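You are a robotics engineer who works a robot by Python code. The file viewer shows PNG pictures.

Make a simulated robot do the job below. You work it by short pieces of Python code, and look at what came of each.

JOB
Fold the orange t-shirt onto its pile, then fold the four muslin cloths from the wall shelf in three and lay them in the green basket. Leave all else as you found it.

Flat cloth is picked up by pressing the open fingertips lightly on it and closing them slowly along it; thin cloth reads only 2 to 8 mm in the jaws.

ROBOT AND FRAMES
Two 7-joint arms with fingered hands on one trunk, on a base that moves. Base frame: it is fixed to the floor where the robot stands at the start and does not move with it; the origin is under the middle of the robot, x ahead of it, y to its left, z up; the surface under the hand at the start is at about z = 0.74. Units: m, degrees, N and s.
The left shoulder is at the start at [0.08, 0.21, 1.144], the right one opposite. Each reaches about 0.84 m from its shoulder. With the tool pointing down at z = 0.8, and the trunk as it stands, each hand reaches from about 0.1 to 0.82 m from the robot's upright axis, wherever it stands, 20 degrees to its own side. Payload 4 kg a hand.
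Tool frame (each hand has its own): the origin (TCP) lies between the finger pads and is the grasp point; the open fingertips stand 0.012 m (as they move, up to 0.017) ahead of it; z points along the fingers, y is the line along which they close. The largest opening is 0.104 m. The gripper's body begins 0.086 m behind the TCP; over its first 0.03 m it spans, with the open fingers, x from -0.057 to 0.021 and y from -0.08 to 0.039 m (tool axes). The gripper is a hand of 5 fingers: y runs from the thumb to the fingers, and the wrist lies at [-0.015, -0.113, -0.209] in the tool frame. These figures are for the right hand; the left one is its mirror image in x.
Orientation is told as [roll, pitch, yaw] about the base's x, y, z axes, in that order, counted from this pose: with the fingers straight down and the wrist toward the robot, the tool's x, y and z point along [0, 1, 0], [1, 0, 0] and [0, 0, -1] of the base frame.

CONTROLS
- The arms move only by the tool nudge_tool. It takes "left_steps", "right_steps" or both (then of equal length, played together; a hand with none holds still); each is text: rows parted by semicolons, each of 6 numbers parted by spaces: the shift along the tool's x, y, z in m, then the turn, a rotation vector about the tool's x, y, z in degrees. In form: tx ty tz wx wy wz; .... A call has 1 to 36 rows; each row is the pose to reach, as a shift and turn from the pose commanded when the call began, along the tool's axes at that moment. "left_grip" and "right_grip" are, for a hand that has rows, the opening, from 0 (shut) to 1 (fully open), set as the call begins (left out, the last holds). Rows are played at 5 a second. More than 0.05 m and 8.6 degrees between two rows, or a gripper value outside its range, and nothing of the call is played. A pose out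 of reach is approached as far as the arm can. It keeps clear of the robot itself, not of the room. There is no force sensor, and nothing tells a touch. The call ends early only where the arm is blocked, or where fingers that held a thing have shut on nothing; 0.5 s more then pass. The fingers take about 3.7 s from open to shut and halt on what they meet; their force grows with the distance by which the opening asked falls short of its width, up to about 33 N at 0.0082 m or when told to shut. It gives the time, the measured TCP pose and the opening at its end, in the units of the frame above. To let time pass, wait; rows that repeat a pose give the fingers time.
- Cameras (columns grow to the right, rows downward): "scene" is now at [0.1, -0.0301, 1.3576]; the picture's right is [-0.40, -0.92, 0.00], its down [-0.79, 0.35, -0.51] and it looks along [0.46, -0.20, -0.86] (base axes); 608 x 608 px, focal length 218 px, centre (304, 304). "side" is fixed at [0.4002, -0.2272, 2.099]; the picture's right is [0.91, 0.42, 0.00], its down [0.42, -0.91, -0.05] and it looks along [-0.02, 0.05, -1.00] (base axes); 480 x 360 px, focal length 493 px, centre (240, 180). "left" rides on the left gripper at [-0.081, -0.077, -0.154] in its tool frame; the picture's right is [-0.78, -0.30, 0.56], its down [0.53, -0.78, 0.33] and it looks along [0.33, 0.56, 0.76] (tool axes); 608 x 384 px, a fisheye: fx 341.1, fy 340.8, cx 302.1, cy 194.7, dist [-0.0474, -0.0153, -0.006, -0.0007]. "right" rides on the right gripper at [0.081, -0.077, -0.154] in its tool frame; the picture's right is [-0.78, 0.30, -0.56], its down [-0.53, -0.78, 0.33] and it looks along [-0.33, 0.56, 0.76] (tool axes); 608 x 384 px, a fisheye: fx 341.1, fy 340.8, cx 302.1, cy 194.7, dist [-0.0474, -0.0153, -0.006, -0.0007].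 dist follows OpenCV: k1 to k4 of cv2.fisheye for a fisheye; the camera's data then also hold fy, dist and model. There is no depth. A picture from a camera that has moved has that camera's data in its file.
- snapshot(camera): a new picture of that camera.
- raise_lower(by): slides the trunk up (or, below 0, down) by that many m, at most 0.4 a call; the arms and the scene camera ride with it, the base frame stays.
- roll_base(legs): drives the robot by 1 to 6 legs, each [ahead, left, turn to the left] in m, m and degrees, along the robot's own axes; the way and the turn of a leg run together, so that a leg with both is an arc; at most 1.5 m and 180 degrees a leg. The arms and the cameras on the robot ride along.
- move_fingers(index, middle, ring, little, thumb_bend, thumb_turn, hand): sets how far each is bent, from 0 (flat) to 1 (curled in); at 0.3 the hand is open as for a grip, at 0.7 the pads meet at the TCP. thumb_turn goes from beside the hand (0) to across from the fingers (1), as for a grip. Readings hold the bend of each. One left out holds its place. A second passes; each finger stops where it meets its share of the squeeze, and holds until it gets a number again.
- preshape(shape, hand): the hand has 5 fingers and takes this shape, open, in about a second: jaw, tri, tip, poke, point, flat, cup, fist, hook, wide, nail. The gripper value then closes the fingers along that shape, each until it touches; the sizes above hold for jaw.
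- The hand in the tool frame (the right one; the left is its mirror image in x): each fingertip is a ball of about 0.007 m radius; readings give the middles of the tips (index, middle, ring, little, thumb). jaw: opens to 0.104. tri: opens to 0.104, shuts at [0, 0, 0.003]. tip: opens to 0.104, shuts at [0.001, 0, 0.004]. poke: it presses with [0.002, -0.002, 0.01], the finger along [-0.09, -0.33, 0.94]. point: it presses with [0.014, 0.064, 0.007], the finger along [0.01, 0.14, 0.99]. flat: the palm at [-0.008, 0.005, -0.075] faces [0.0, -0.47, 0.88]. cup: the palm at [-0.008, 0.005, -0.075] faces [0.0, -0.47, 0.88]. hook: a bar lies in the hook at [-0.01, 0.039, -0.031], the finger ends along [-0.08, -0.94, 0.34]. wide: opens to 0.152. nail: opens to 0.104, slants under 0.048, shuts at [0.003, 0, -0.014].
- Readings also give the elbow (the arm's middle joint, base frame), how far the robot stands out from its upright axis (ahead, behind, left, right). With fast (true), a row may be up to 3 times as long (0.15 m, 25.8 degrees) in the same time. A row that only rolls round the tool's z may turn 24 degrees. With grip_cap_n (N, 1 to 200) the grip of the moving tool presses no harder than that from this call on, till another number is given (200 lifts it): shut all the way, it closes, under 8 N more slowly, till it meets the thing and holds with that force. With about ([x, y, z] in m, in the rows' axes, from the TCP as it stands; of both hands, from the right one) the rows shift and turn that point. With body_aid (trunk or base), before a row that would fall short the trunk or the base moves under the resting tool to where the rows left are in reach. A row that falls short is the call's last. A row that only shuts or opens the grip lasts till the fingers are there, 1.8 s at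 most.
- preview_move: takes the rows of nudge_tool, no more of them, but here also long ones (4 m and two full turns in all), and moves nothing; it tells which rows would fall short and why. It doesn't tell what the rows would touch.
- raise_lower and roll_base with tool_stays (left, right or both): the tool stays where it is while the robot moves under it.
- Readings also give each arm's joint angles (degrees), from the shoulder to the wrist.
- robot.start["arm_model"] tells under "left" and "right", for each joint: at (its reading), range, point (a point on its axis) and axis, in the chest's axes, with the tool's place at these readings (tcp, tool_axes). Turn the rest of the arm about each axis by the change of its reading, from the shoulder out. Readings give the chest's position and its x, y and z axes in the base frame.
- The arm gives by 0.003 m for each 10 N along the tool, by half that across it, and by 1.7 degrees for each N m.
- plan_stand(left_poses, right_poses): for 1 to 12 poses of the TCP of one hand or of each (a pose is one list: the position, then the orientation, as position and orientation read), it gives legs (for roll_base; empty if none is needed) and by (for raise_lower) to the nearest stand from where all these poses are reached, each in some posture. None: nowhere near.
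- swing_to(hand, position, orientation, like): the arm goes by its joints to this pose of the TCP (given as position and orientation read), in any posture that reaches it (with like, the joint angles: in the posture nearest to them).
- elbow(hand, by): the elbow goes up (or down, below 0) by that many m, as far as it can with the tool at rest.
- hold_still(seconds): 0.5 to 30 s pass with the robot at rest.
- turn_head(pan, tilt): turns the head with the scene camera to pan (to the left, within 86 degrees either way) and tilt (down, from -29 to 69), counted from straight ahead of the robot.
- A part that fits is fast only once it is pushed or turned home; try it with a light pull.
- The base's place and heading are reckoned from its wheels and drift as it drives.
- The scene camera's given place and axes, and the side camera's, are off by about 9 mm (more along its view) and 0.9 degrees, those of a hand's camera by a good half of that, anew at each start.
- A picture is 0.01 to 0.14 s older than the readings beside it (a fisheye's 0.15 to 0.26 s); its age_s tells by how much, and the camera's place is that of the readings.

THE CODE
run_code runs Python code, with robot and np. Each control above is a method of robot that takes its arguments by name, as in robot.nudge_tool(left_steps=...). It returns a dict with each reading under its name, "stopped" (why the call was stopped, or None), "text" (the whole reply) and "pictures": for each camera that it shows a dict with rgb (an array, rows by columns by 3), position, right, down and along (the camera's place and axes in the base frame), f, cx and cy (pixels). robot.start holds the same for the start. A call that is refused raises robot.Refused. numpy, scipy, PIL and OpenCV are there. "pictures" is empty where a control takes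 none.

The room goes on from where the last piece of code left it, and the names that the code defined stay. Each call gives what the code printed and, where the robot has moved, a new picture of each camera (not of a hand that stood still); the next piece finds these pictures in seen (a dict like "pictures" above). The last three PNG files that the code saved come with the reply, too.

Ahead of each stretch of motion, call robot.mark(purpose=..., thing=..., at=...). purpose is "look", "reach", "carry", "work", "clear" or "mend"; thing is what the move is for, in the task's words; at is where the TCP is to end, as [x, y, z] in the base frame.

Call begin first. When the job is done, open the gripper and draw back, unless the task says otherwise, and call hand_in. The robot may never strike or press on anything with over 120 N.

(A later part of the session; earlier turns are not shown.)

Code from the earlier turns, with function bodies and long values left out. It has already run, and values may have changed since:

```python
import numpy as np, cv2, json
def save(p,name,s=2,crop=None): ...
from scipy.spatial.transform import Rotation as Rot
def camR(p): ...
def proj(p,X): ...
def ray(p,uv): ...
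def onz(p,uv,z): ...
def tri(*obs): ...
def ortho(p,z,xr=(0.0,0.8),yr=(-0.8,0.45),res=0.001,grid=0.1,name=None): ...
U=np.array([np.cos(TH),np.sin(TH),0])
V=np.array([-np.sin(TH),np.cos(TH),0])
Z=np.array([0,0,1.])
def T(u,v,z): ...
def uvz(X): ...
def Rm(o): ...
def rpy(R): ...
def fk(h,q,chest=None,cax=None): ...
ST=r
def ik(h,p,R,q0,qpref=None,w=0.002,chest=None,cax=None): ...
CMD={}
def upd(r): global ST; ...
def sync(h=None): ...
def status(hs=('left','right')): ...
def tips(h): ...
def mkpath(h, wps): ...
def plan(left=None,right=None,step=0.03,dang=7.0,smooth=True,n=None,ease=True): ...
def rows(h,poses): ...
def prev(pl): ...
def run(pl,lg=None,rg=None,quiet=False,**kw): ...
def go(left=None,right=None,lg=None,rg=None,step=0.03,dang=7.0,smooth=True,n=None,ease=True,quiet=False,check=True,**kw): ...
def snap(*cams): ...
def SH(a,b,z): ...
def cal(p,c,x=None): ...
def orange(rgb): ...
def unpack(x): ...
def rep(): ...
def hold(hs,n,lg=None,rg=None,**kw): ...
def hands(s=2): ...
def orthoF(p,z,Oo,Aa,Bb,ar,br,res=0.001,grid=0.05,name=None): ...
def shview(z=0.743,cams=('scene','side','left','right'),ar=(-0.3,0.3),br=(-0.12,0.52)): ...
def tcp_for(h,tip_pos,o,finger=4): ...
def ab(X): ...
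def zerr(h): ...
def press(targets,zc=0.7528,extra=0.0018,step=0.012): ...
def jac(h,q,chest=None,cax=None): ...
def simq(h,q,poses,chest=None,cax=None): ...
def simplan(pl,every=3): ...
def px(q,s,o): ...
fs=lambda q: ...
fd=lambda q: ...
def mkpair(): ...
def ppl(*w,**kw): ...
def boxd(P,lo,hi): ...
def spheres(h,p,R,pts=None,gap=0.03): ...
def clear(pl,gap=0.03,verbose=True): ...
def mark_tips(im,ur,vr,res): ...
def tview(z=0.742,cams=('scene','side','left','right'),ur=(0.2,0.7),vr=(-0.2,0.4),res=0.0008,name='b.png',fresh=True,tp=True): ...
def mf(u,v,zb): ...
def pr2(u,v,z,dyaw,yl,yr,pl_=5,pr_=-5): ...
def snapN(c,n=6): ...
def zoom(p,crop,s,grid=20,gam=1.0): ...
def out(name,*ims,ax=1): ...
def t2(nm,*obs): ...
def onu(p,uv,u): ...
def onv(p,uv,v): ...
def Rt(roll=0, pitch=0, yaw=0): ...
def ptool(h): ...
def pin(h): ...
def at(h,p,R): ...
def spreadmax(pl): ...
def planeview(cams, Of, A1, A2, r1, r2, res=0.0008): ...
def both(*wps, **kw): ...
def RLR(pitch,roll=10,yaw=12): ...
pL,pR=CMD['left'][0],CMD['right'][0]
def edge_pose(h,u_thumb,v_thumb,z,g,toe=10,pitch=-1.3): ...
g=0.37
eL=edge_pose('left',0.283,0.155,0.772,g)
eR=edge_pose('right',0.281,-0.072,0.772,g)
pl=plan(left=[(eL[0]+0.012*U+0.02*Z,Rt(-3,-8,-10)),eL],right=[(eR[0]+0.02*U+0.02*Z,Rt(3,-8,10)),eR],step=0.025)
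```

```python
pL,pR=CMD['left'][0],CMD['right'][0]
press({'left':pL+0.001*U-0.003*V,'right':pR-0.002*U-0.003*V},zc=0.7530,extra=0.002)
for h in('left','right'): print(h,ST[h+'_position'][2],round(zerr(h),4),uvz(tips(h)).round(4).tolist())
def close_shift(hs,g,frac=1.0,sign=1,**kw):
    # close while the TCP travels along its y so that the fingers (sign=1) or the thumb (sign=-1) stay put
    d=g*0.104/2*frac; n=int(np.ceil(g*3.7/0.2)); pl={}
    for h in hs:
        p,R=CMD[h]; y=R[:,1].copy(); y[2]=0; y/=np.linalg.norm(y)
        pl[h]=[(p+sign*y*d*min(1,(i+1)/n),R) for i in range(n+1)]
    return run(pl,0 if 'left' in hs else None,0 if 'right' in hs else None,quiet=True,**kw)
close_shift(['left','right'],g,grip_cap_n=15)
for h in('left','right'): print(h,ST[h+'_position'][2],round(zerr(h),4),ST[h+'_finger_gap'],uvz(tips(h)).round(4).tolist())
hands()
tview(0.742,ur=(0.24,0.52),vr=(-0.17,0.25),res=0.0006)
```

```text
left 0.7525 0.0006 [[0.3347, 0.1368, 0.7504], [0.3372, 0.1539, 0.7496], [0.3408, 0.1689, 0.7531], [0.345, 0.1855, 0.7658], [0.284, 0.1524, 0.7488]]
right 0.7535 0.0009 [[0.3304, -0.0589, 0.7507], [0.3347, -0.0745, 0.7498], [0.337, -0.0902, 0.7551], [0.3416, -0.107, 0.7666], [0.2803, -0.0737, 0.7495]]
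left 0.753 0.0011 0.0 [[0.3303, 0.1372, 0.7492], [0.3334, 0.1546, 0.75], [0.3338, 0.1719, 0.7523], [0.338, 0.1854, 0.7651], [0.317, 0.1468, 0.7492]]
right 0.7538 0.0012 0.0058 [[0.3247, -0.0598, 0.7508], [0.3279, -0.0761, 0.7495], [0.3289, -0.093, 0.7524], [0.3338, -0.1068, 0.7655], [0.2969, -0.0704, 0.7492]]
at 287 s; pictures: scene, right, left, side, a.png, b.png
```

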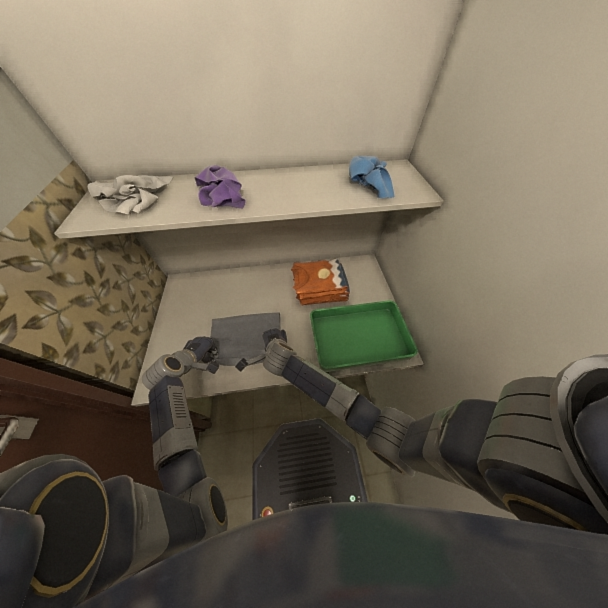

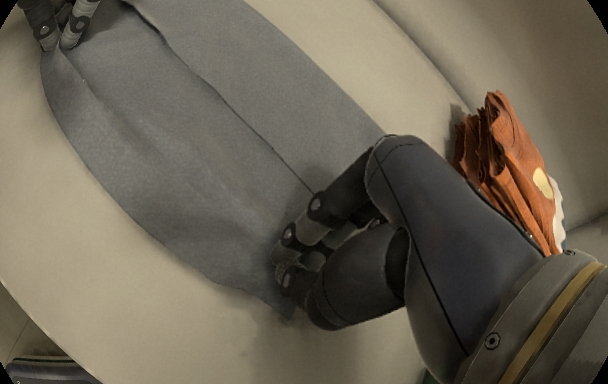

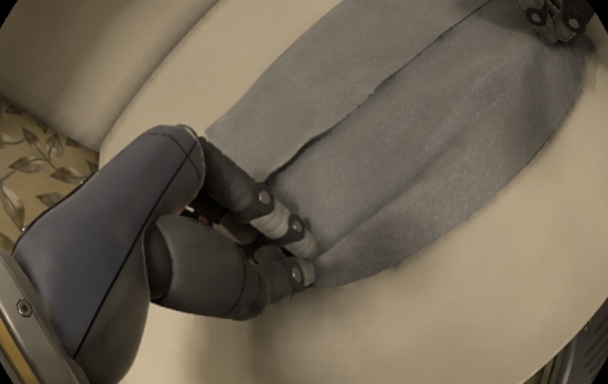

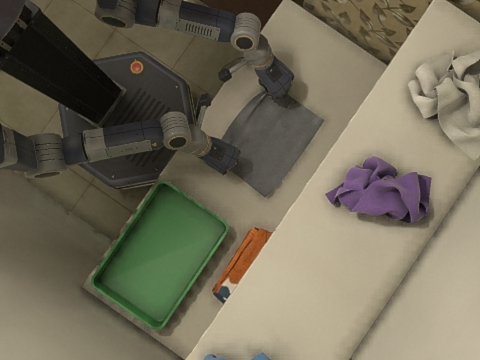

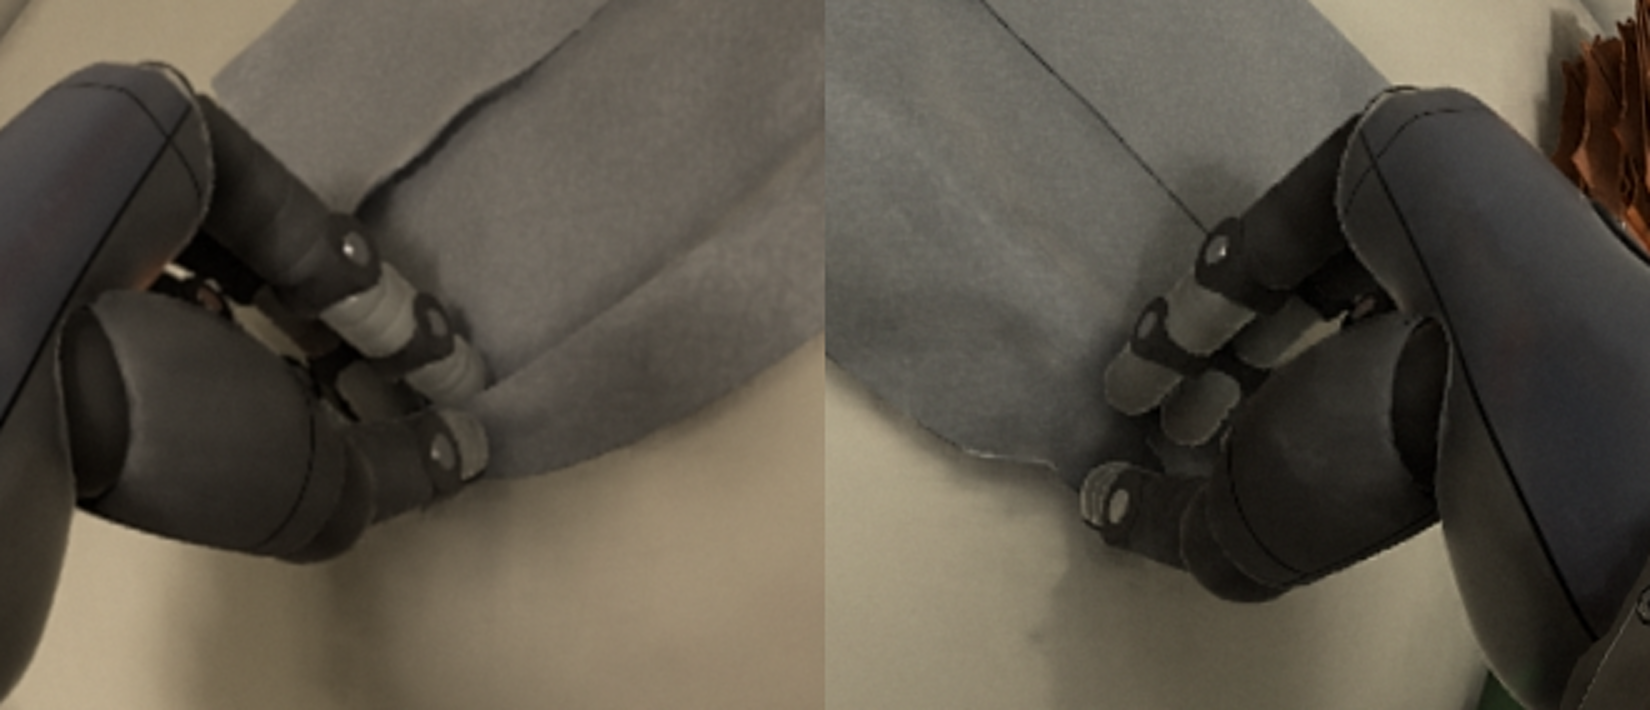

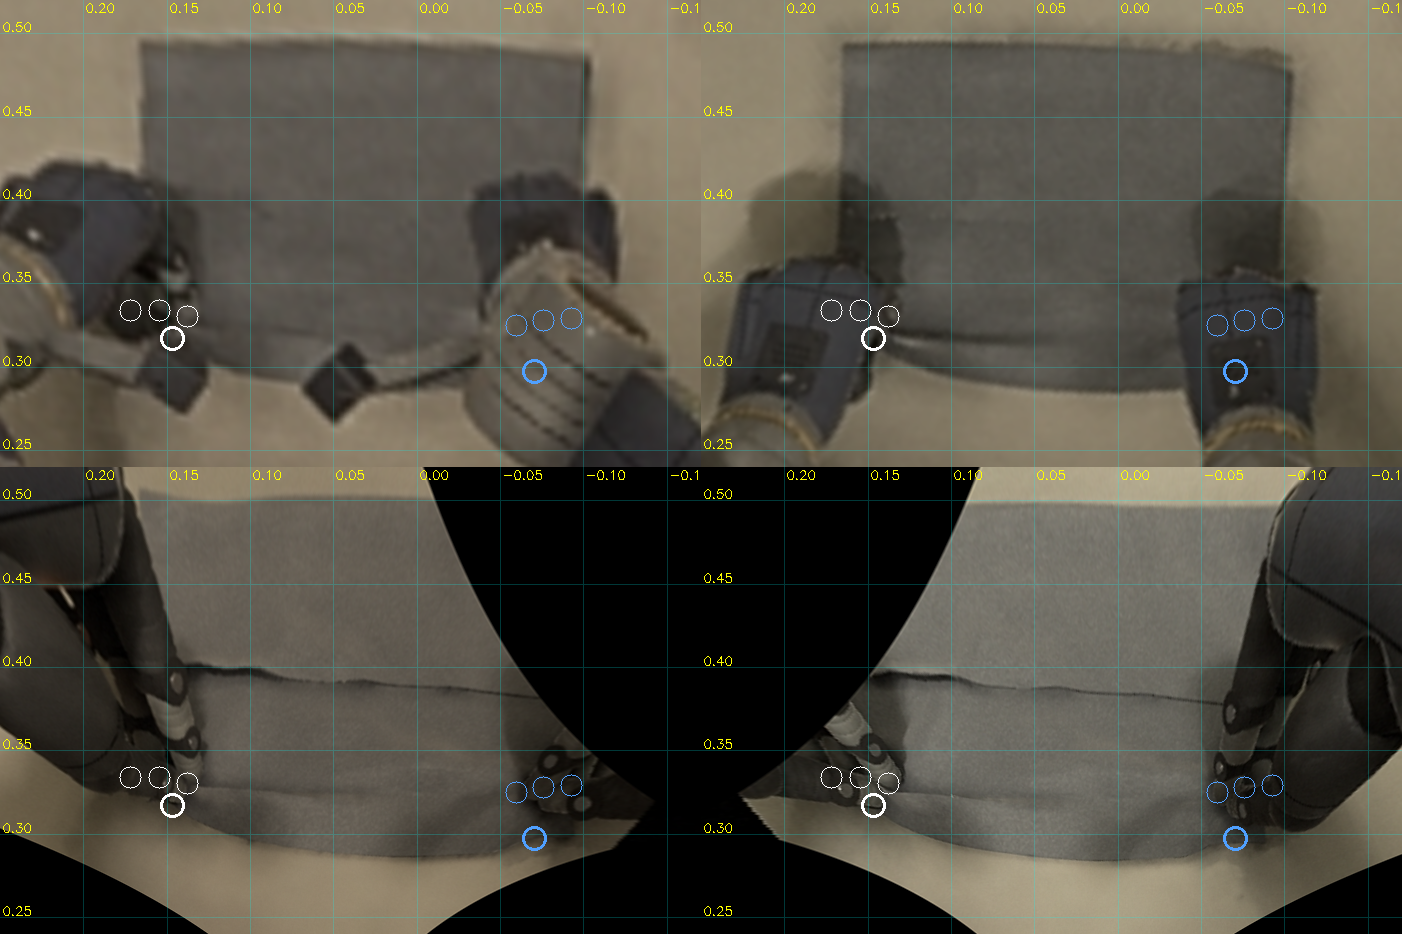

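```python
pR,RR=CMD['right']
run({'right':[(pR+0.0009*Z,RR)]*3},rg=0,quiet=True,grip_cap_n=22)
for h in('left','right'): print(h,ST[h+'_position'][2],round(zerr(h),4),ST[h+'_finger_gap'],uvz(tips(h)).round(4).tolist())
hands()
```

```text
left 0.7528 0.0009 0.0 [[0.3304, 0.1355, 0.7493], [0.3331, 0.1552, 0.7499], [0.3336, 0.1723, 0.7521], [0.3378, 0.1858, 0.7649], [0.3197, 0.1452, 0.7482]]
right 0.7531 -0.0004 0.0 [[0.3223, -0.0601, 0.7499], [0.3244, -0.0752, 0.75], [0.3284, -0.0945, 0.7536], [0.3328, -0.1074, 0.7646], [0.3178, -0.069, 0.753]]
at 288 s; pictures: scene, side, a.png
```

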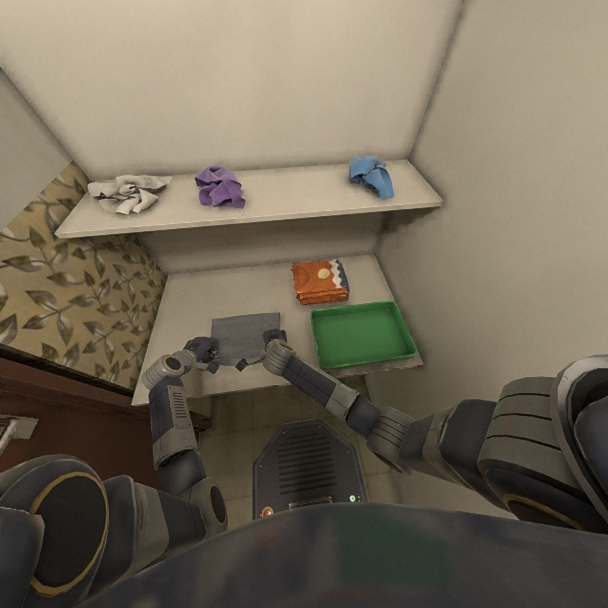

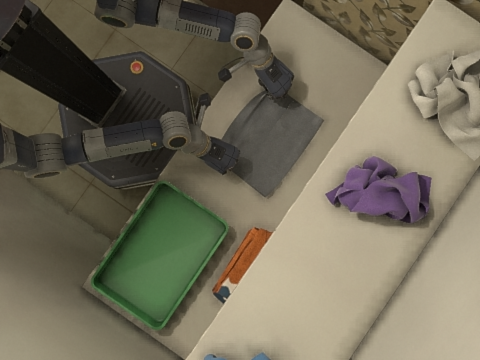

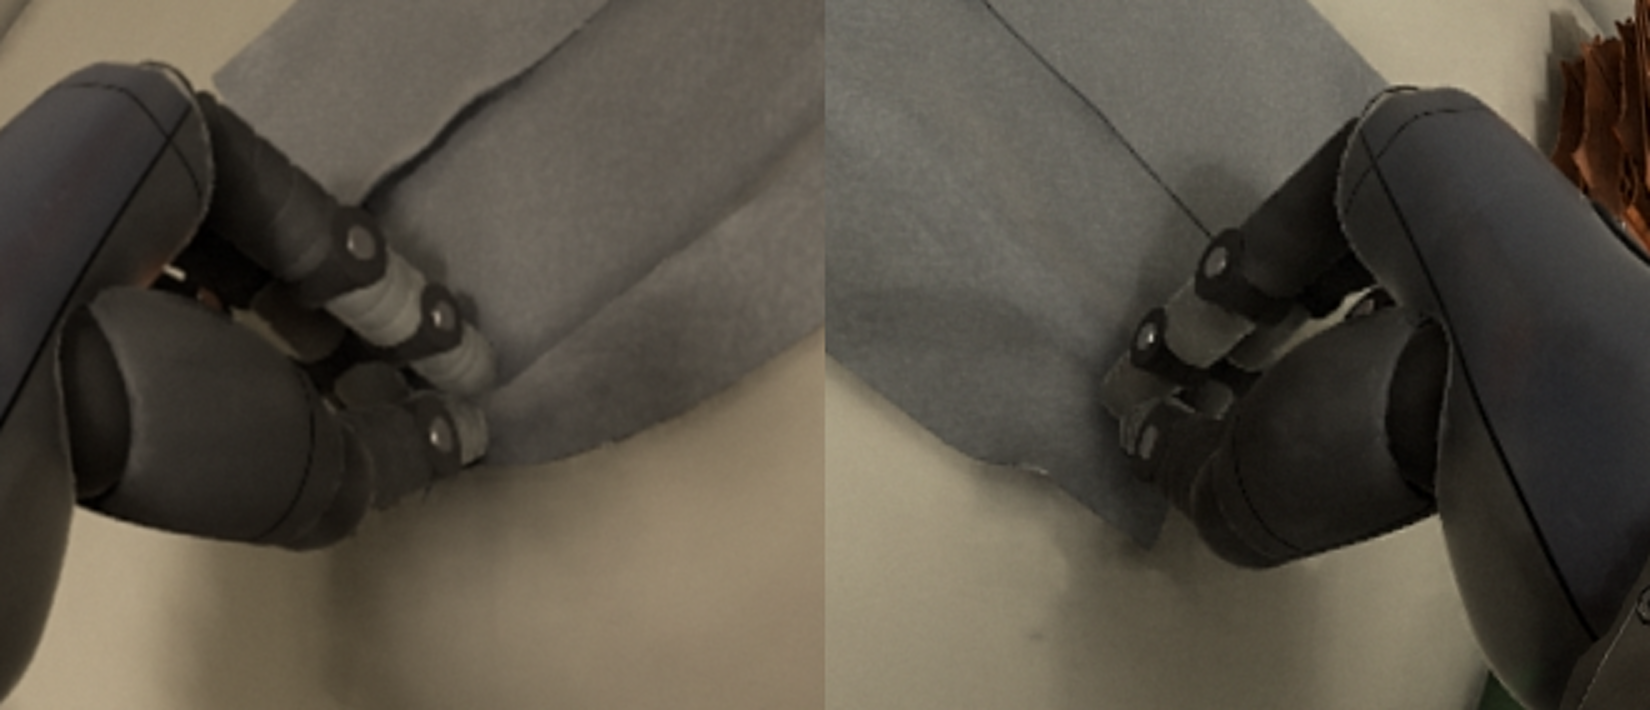

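```python
g=0.45
eR=edge_pose('right',0.268,-0.074,0.764,g,pitch=-3)
robot.mark(purpose='mend',thing='grey muslin cloth',at=list(eR[0]-0.011*Z))
pR,RR=CMD['right']
go(right=[(pR+0.012*Z-0.003*U,RR),eR],rg=g,n=8,check=False)
print(uvz(tips('right')).round(4).tolist())
hands()
tview(0.742,cams=('left','right'),ur=(0.25,0.42),vr=(-0.13,0.21),res=0.0003)
```

```text
t 289.5 stopped None chest z 1.2831
right pos [ 0.283 -0.117  0.763] err mm [ 0.8  0.9 -0.9] rpy [0.0, -3.2, 0.2] gap 0.0463 elbow uvz [-0.016 -0.334  0.983] q [-43.2, 6.9, -7.0, 76.2, -29.9, -54.2, 51.7]
[[0.3287, -0.057, 0.7608], [0.3306, -0.073, 0.7603], [0.3358, -0.0899, 0.7644], [0.3378, -0.1035, 0.7763], [0.2688, -0.0732, 0.7586]]
at 289 s; pictures: scene, right, side, a.png, b.png
```

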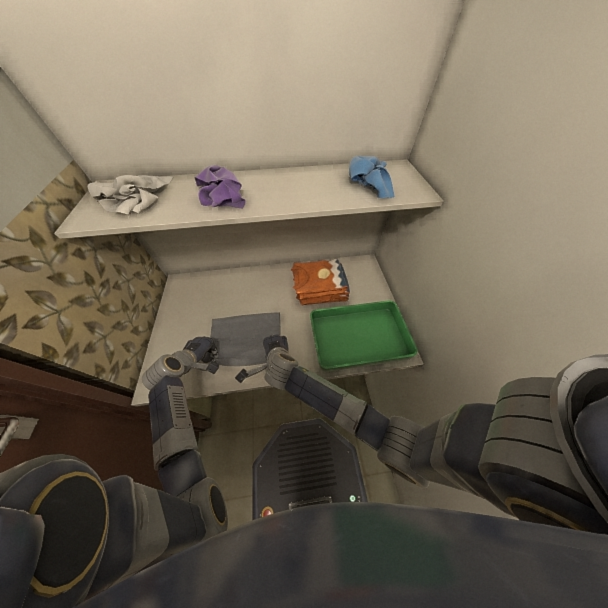

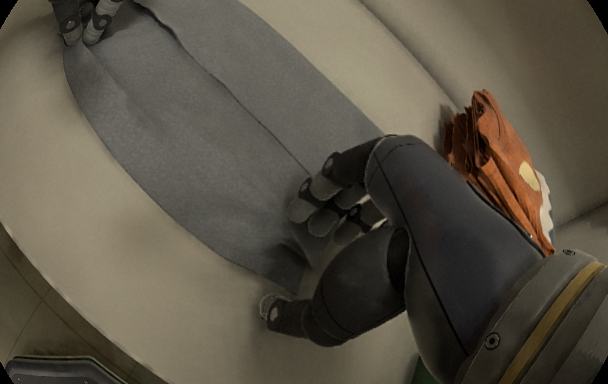

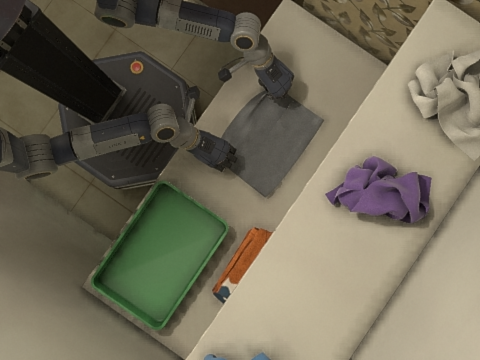

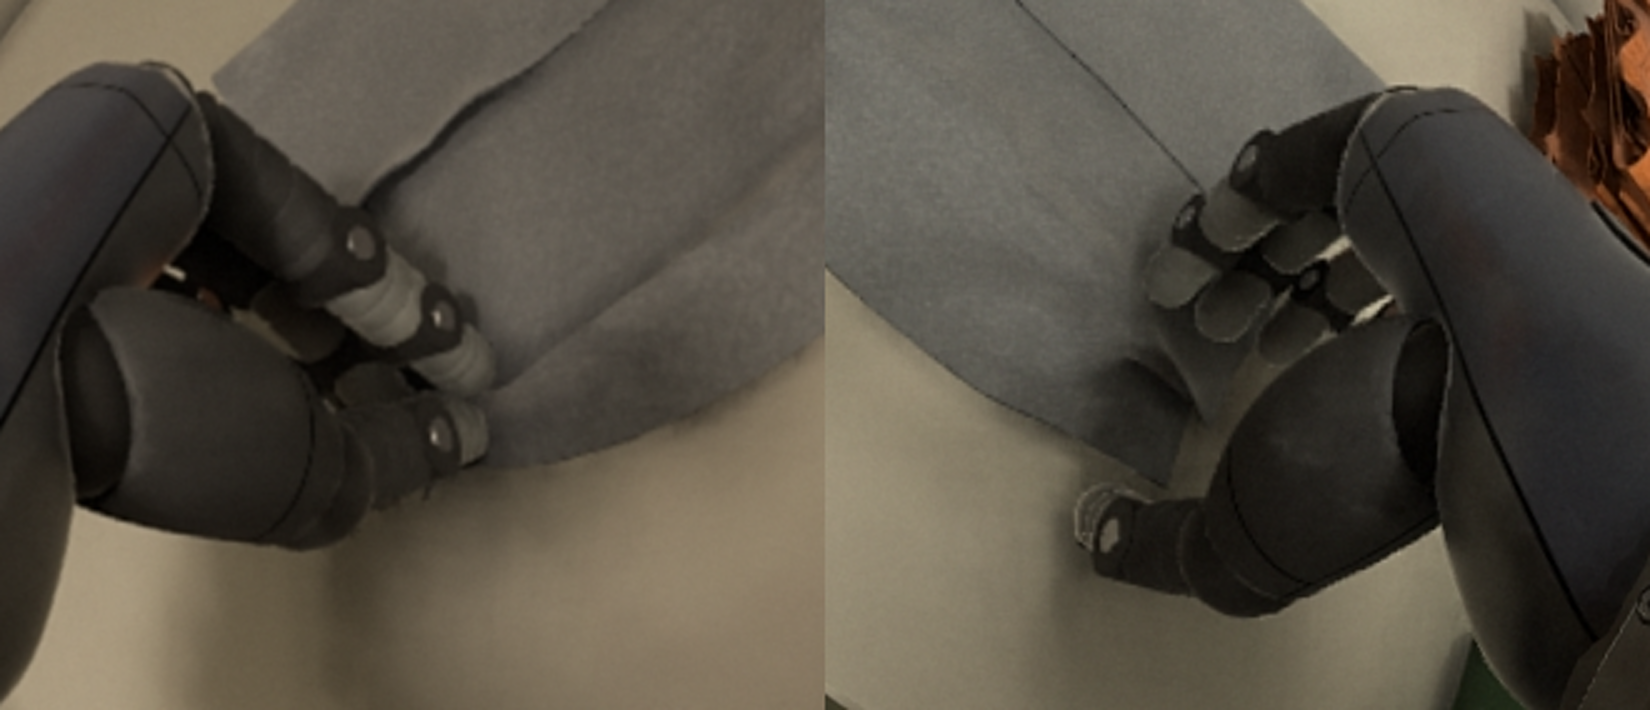

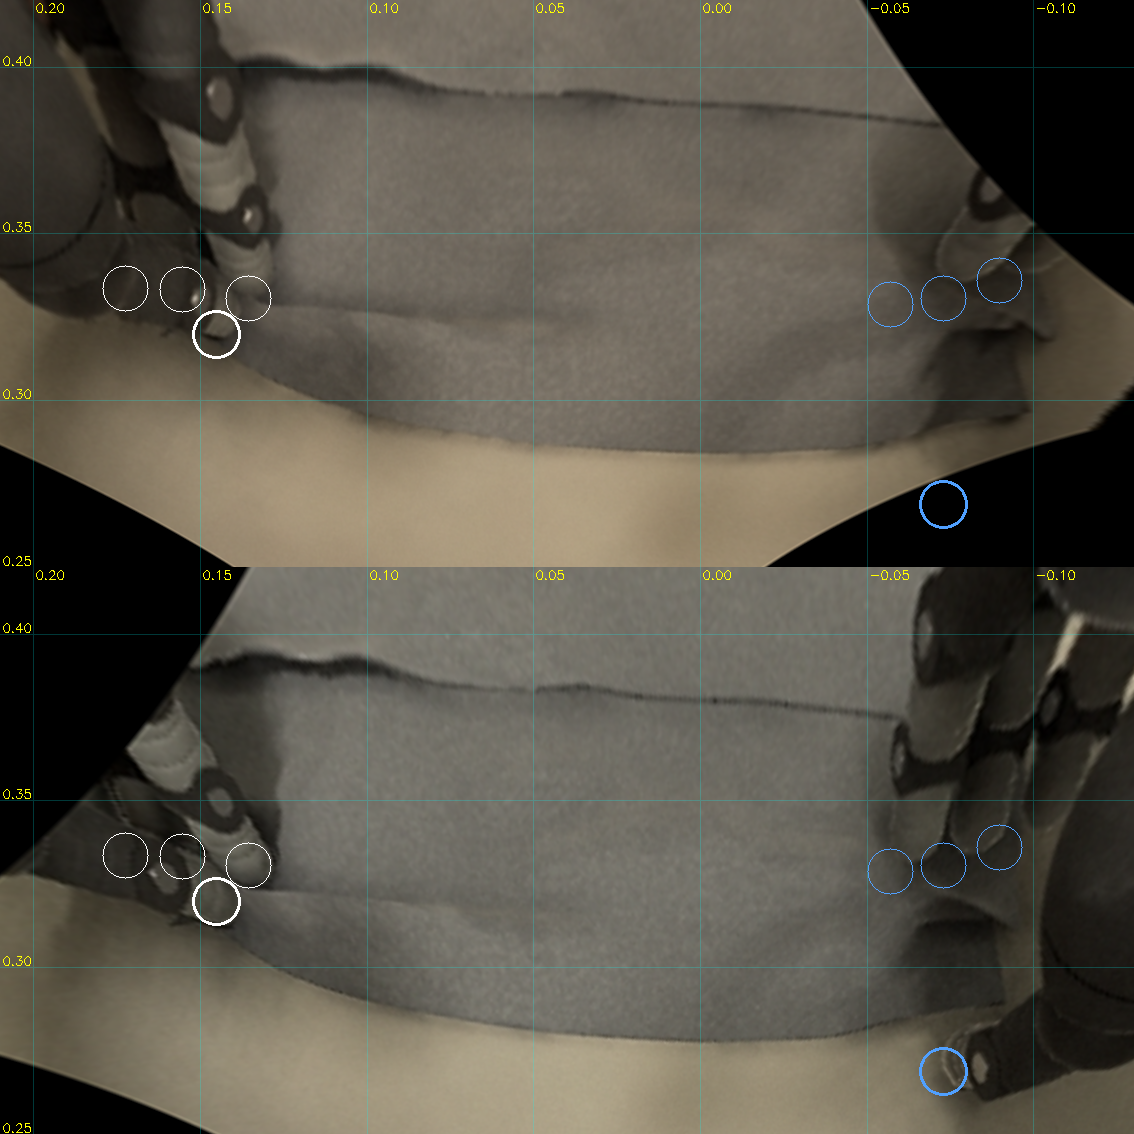

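```python
pR,RR=CMD['right']
go(right=[(pR+0.010*U-0.006*Z,RR),(pR+0.011*U-0.0126*Z,RR)],n=3,check=False,quiet=True)
print(round(zerr('right'),4),uvz(tips('right')).round(4).tolist())
close_shift(['right'],g,grip_cap_n=25)
for h in('right',): print(h,ST[h+'_position'][2],round(zerr(h),4),ST[h+'_finger_gap'],uvz(tips(h)).round(4).tolist())
hands()
```

```text
0.0023 [[0.3403, -0.0558, 0.7513], [0.3422, -0.0718, 0.7507], [0.3475, -0.0886, 0.7548], [0.3496, -0.1023, 0.7667], [0.2779, -0.0723, 0.7495]]
right 0.7527 0.0013 0.002 [[0.3288, -0.0569, 0.7505], [0.3323, -0.0748, 0.7507], [0.3371, -0.0899, 0.7529], [0.3424, -0.1052, 0.7642], [0.3156, -0.0661, 0.7497]]
at 293 s; pictures: scene, right, side, a.png
```

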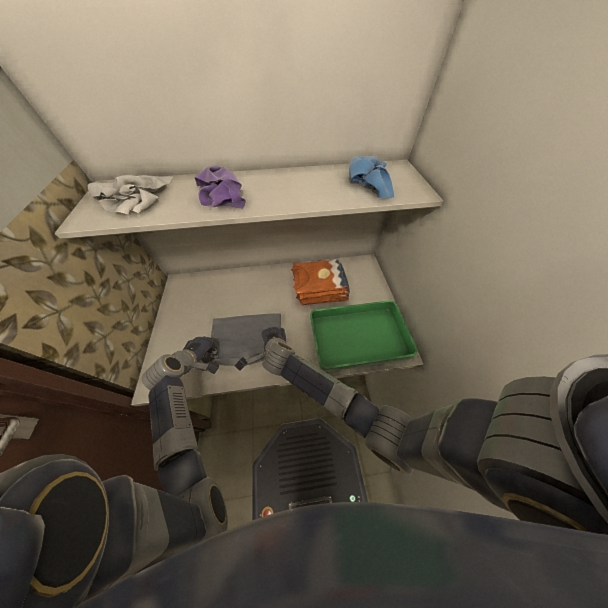

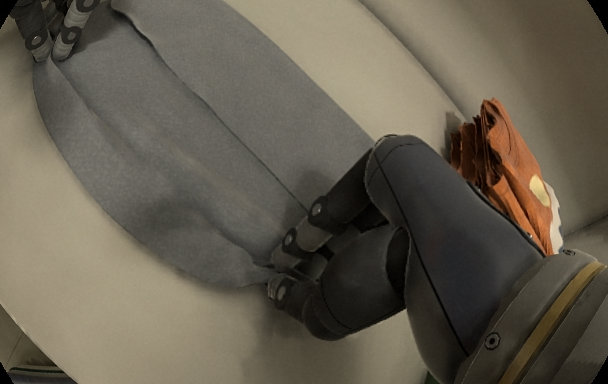

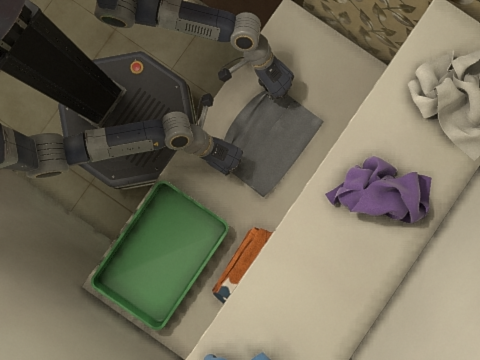

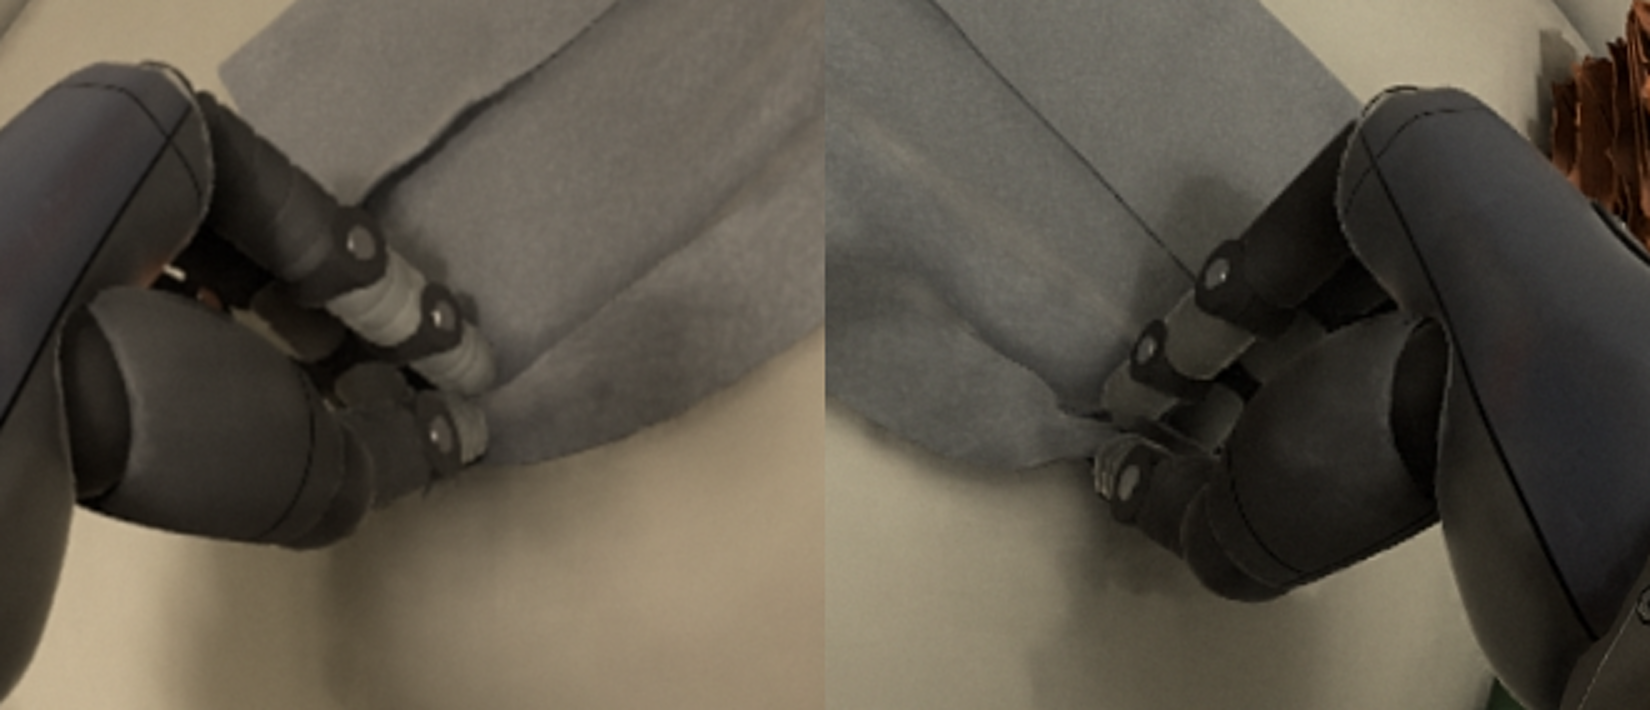

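```python
robot.mark(purpose='work',thing='grey muslin cloth',at=list(T(0.455,0.143,0.772)))
pL,pR=CMD['left'][0],CMD['right'][0]
go(left=[(pL+0.016*Z+0.003*U,None),(pL+0.042*Z+0.025*U,Rt(0,0,-10))],right=[(pR+0.016*Z+0.003*U,None),(pR+0.042*Z+0.025*U,Rt(0,0,10))],step=0.014,check=False)
for h in('left','right'): print(h,ST[h+'_finger_gap'],uvz(tips(h)).round(4).tolist())
hands()
tview(0.744,ur=(0.28,0.54),vr=(-0.17,0.25),res=0.0006)
```

```text
t 294.8 stopped None chest z 1.2831
left pos [0.373 0.083 0.794] err mm [-0.2  1.  -0. ] rpy [-0.4, 0.0, -20.0] gap 0.0 elbow uvz [-0.037  0.073  0.983] q [18.3, 1.9, 3.1, 88.4, 21.6, -59.4, -37.2]
right pos [ 0.342 -0.123  0.792] err mm [ 0.8  1.1 -1.2] rpy [0.0, -0.3, 0.3] gap 0.0 elbow uvz [ 0.024 -0.302  0.99 ] q [-38.5, 16.8, -4.6, 71.6, -21.5, -57.7, 39.7]
left 0.0 [[0.3553, 0.1359, 0.7904], [0.358, 0.1556, 0.7909], [0.3586, 0.1727, 0.7932], [0.3631, 0.1862, 0.8059], [0.3446, 0.1456, 0.7895]]
right 0.0 [[0.355, -0.0583, 0.7905], [0.3563, -0.0763, 0.7889], [0.3612, -0.0906, 0.7926], [0.3669, -0.1057, 0.8038], [0.3398, -0.0666, 0.79]]
at 296 s; pictures: scene, right, left, side, a.png, b.png
```

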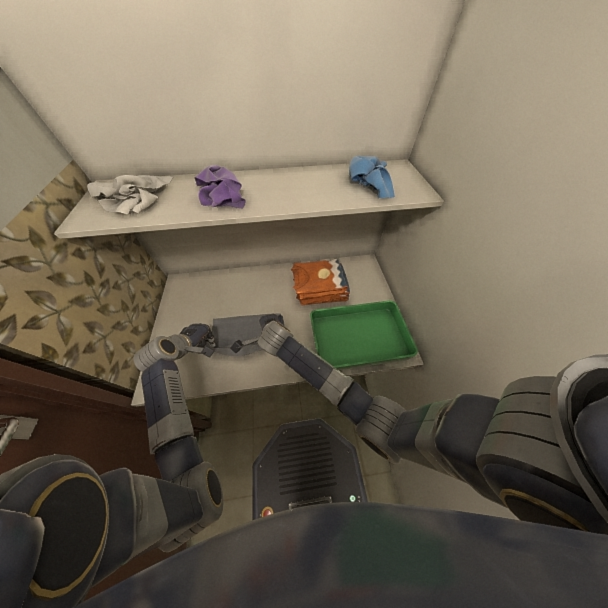

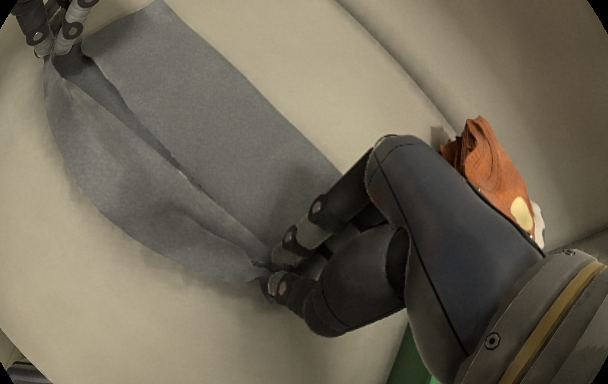

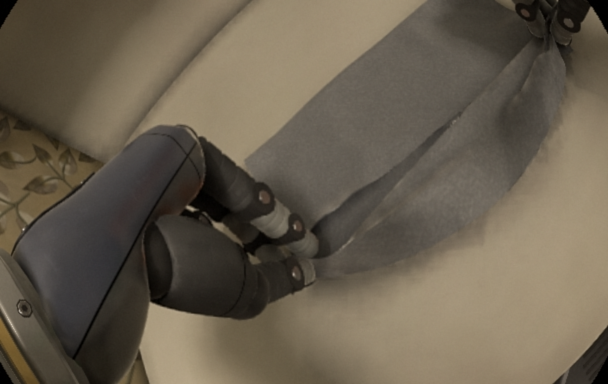

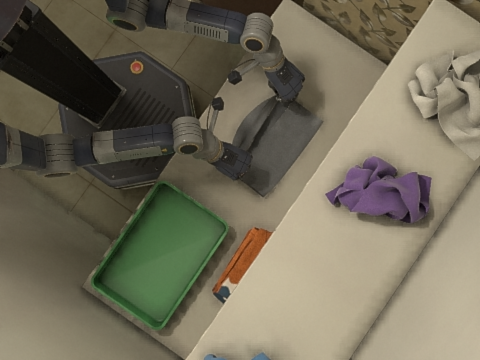

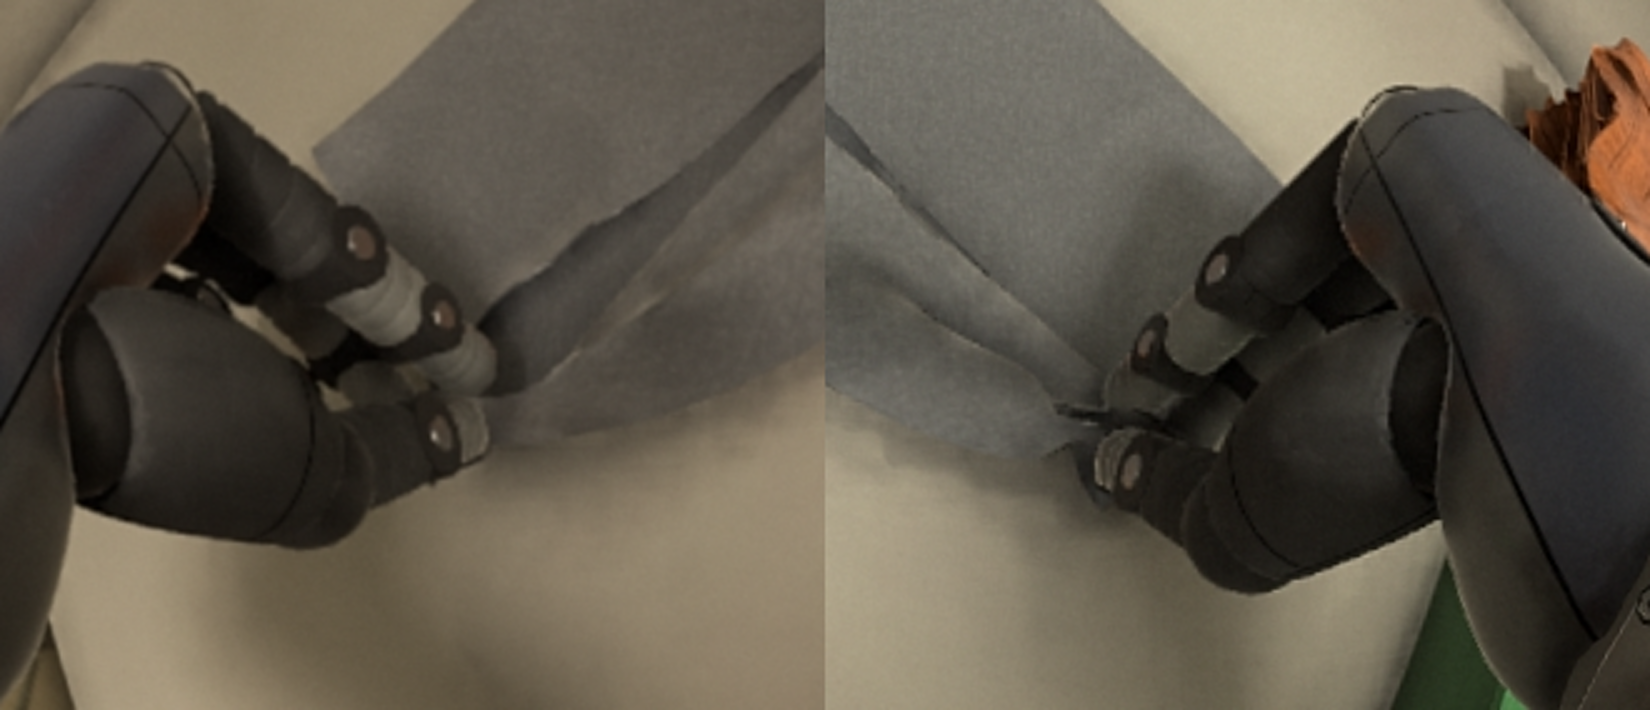

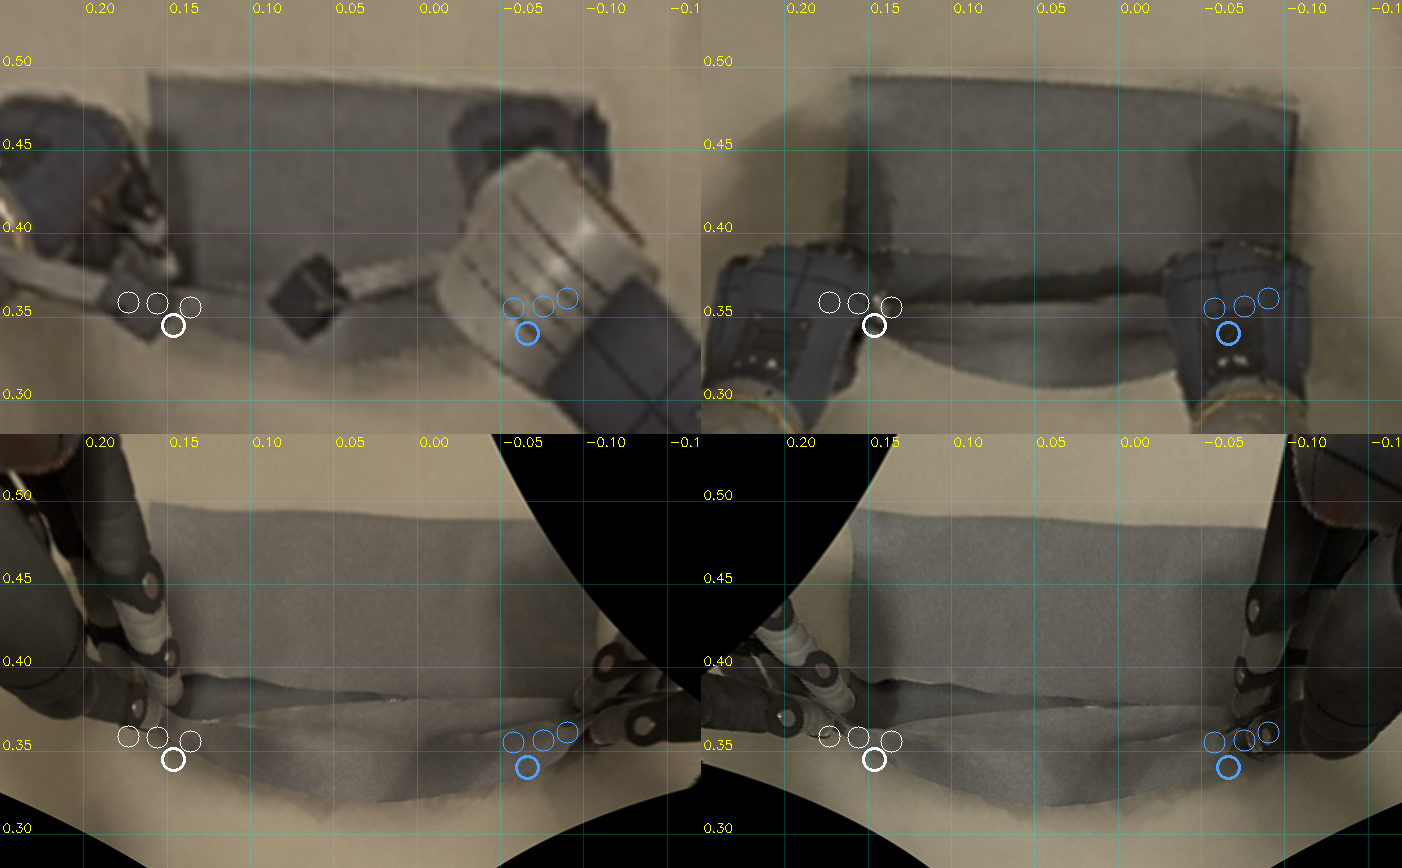

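```python
PT={h:ptool(h) for h in('left','right')}; print(PT, uvz(pin('left')),uvz(pin('right')))
vl,vr=uvz(pin('left'))[1],uvz(pin('right'))[1]
pl=plan(left=[at('left',T(0.39,vl-0.001,0.803),Rt(0,8,-8)),at('left',T(0.424,vl-0.002,0.792),Rt(0,17,-6)),at('left',T(0.440,vl-0.002,0.776),Rt(0,22,-5))],
        right=[at('right',T(0.378,vr-0.002,0.797),Rt(0,8,8)),at('right',T(0.403,vr-0.003,0.788),Rt(0,17,6)),at('right',T(0.416,vr-0.003,0.775),Rt(0,22,5))],step=0.016,dang=4)
print(spreadmax(pl)); c=clear(pl,0.0)
if prev(pl):
    run(pl); hands()
    tview(0.746,ur=(0.30,0.54),vr=(-0.17,0.25),res=0.0006)
```

```text
{'left': array([ 0.   , -0.003,  0.004]), 'right': array([-0.002, -0.011,  0.002])} [0.351 0.145 0.79 ] [ 0.347 -0.068  0.791]
[0.213 0.214 0.214 0.215 0.215 0.215 0.215 0.215]
left end q [ 11.  34.  -1.  50.   5. -70. -16.] joint margin 44 (j6,row 5)
right end q [-31.  47.   1.  29.  -8. -62.  28.] joint margin 27 (j4,row 7)
{'self': (0.001, 'cam', 'cam', 7)}
preview 8 rows: every row is in reach
t 301.1 stopped None chest z 1.2831
left pos [0.462 0.065 0.777] err mm [-0.2  0.1 -0.8] rpy [-0.2, 22.1, -15.0] gap 0.0 elbow uvz [0.121 0.107 1.023] q [11.5, 34.0, -1.3, 50.7, 5.1, -70.4, -16.4]
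right pos [ 0.41  -0.138  0.772] err mm [ 1.   1.4 -0.7] rpy [0.1, 22.0, -4.8] gap 0.0 elbow uvz [ 0.144 -0.237  1.062] q [-31.6, 46.6, 1.1, 29.7, -8.1, -62.7, 28.5]
at 303 s; pictures: scene, right, left, side, a.png, b.png
```

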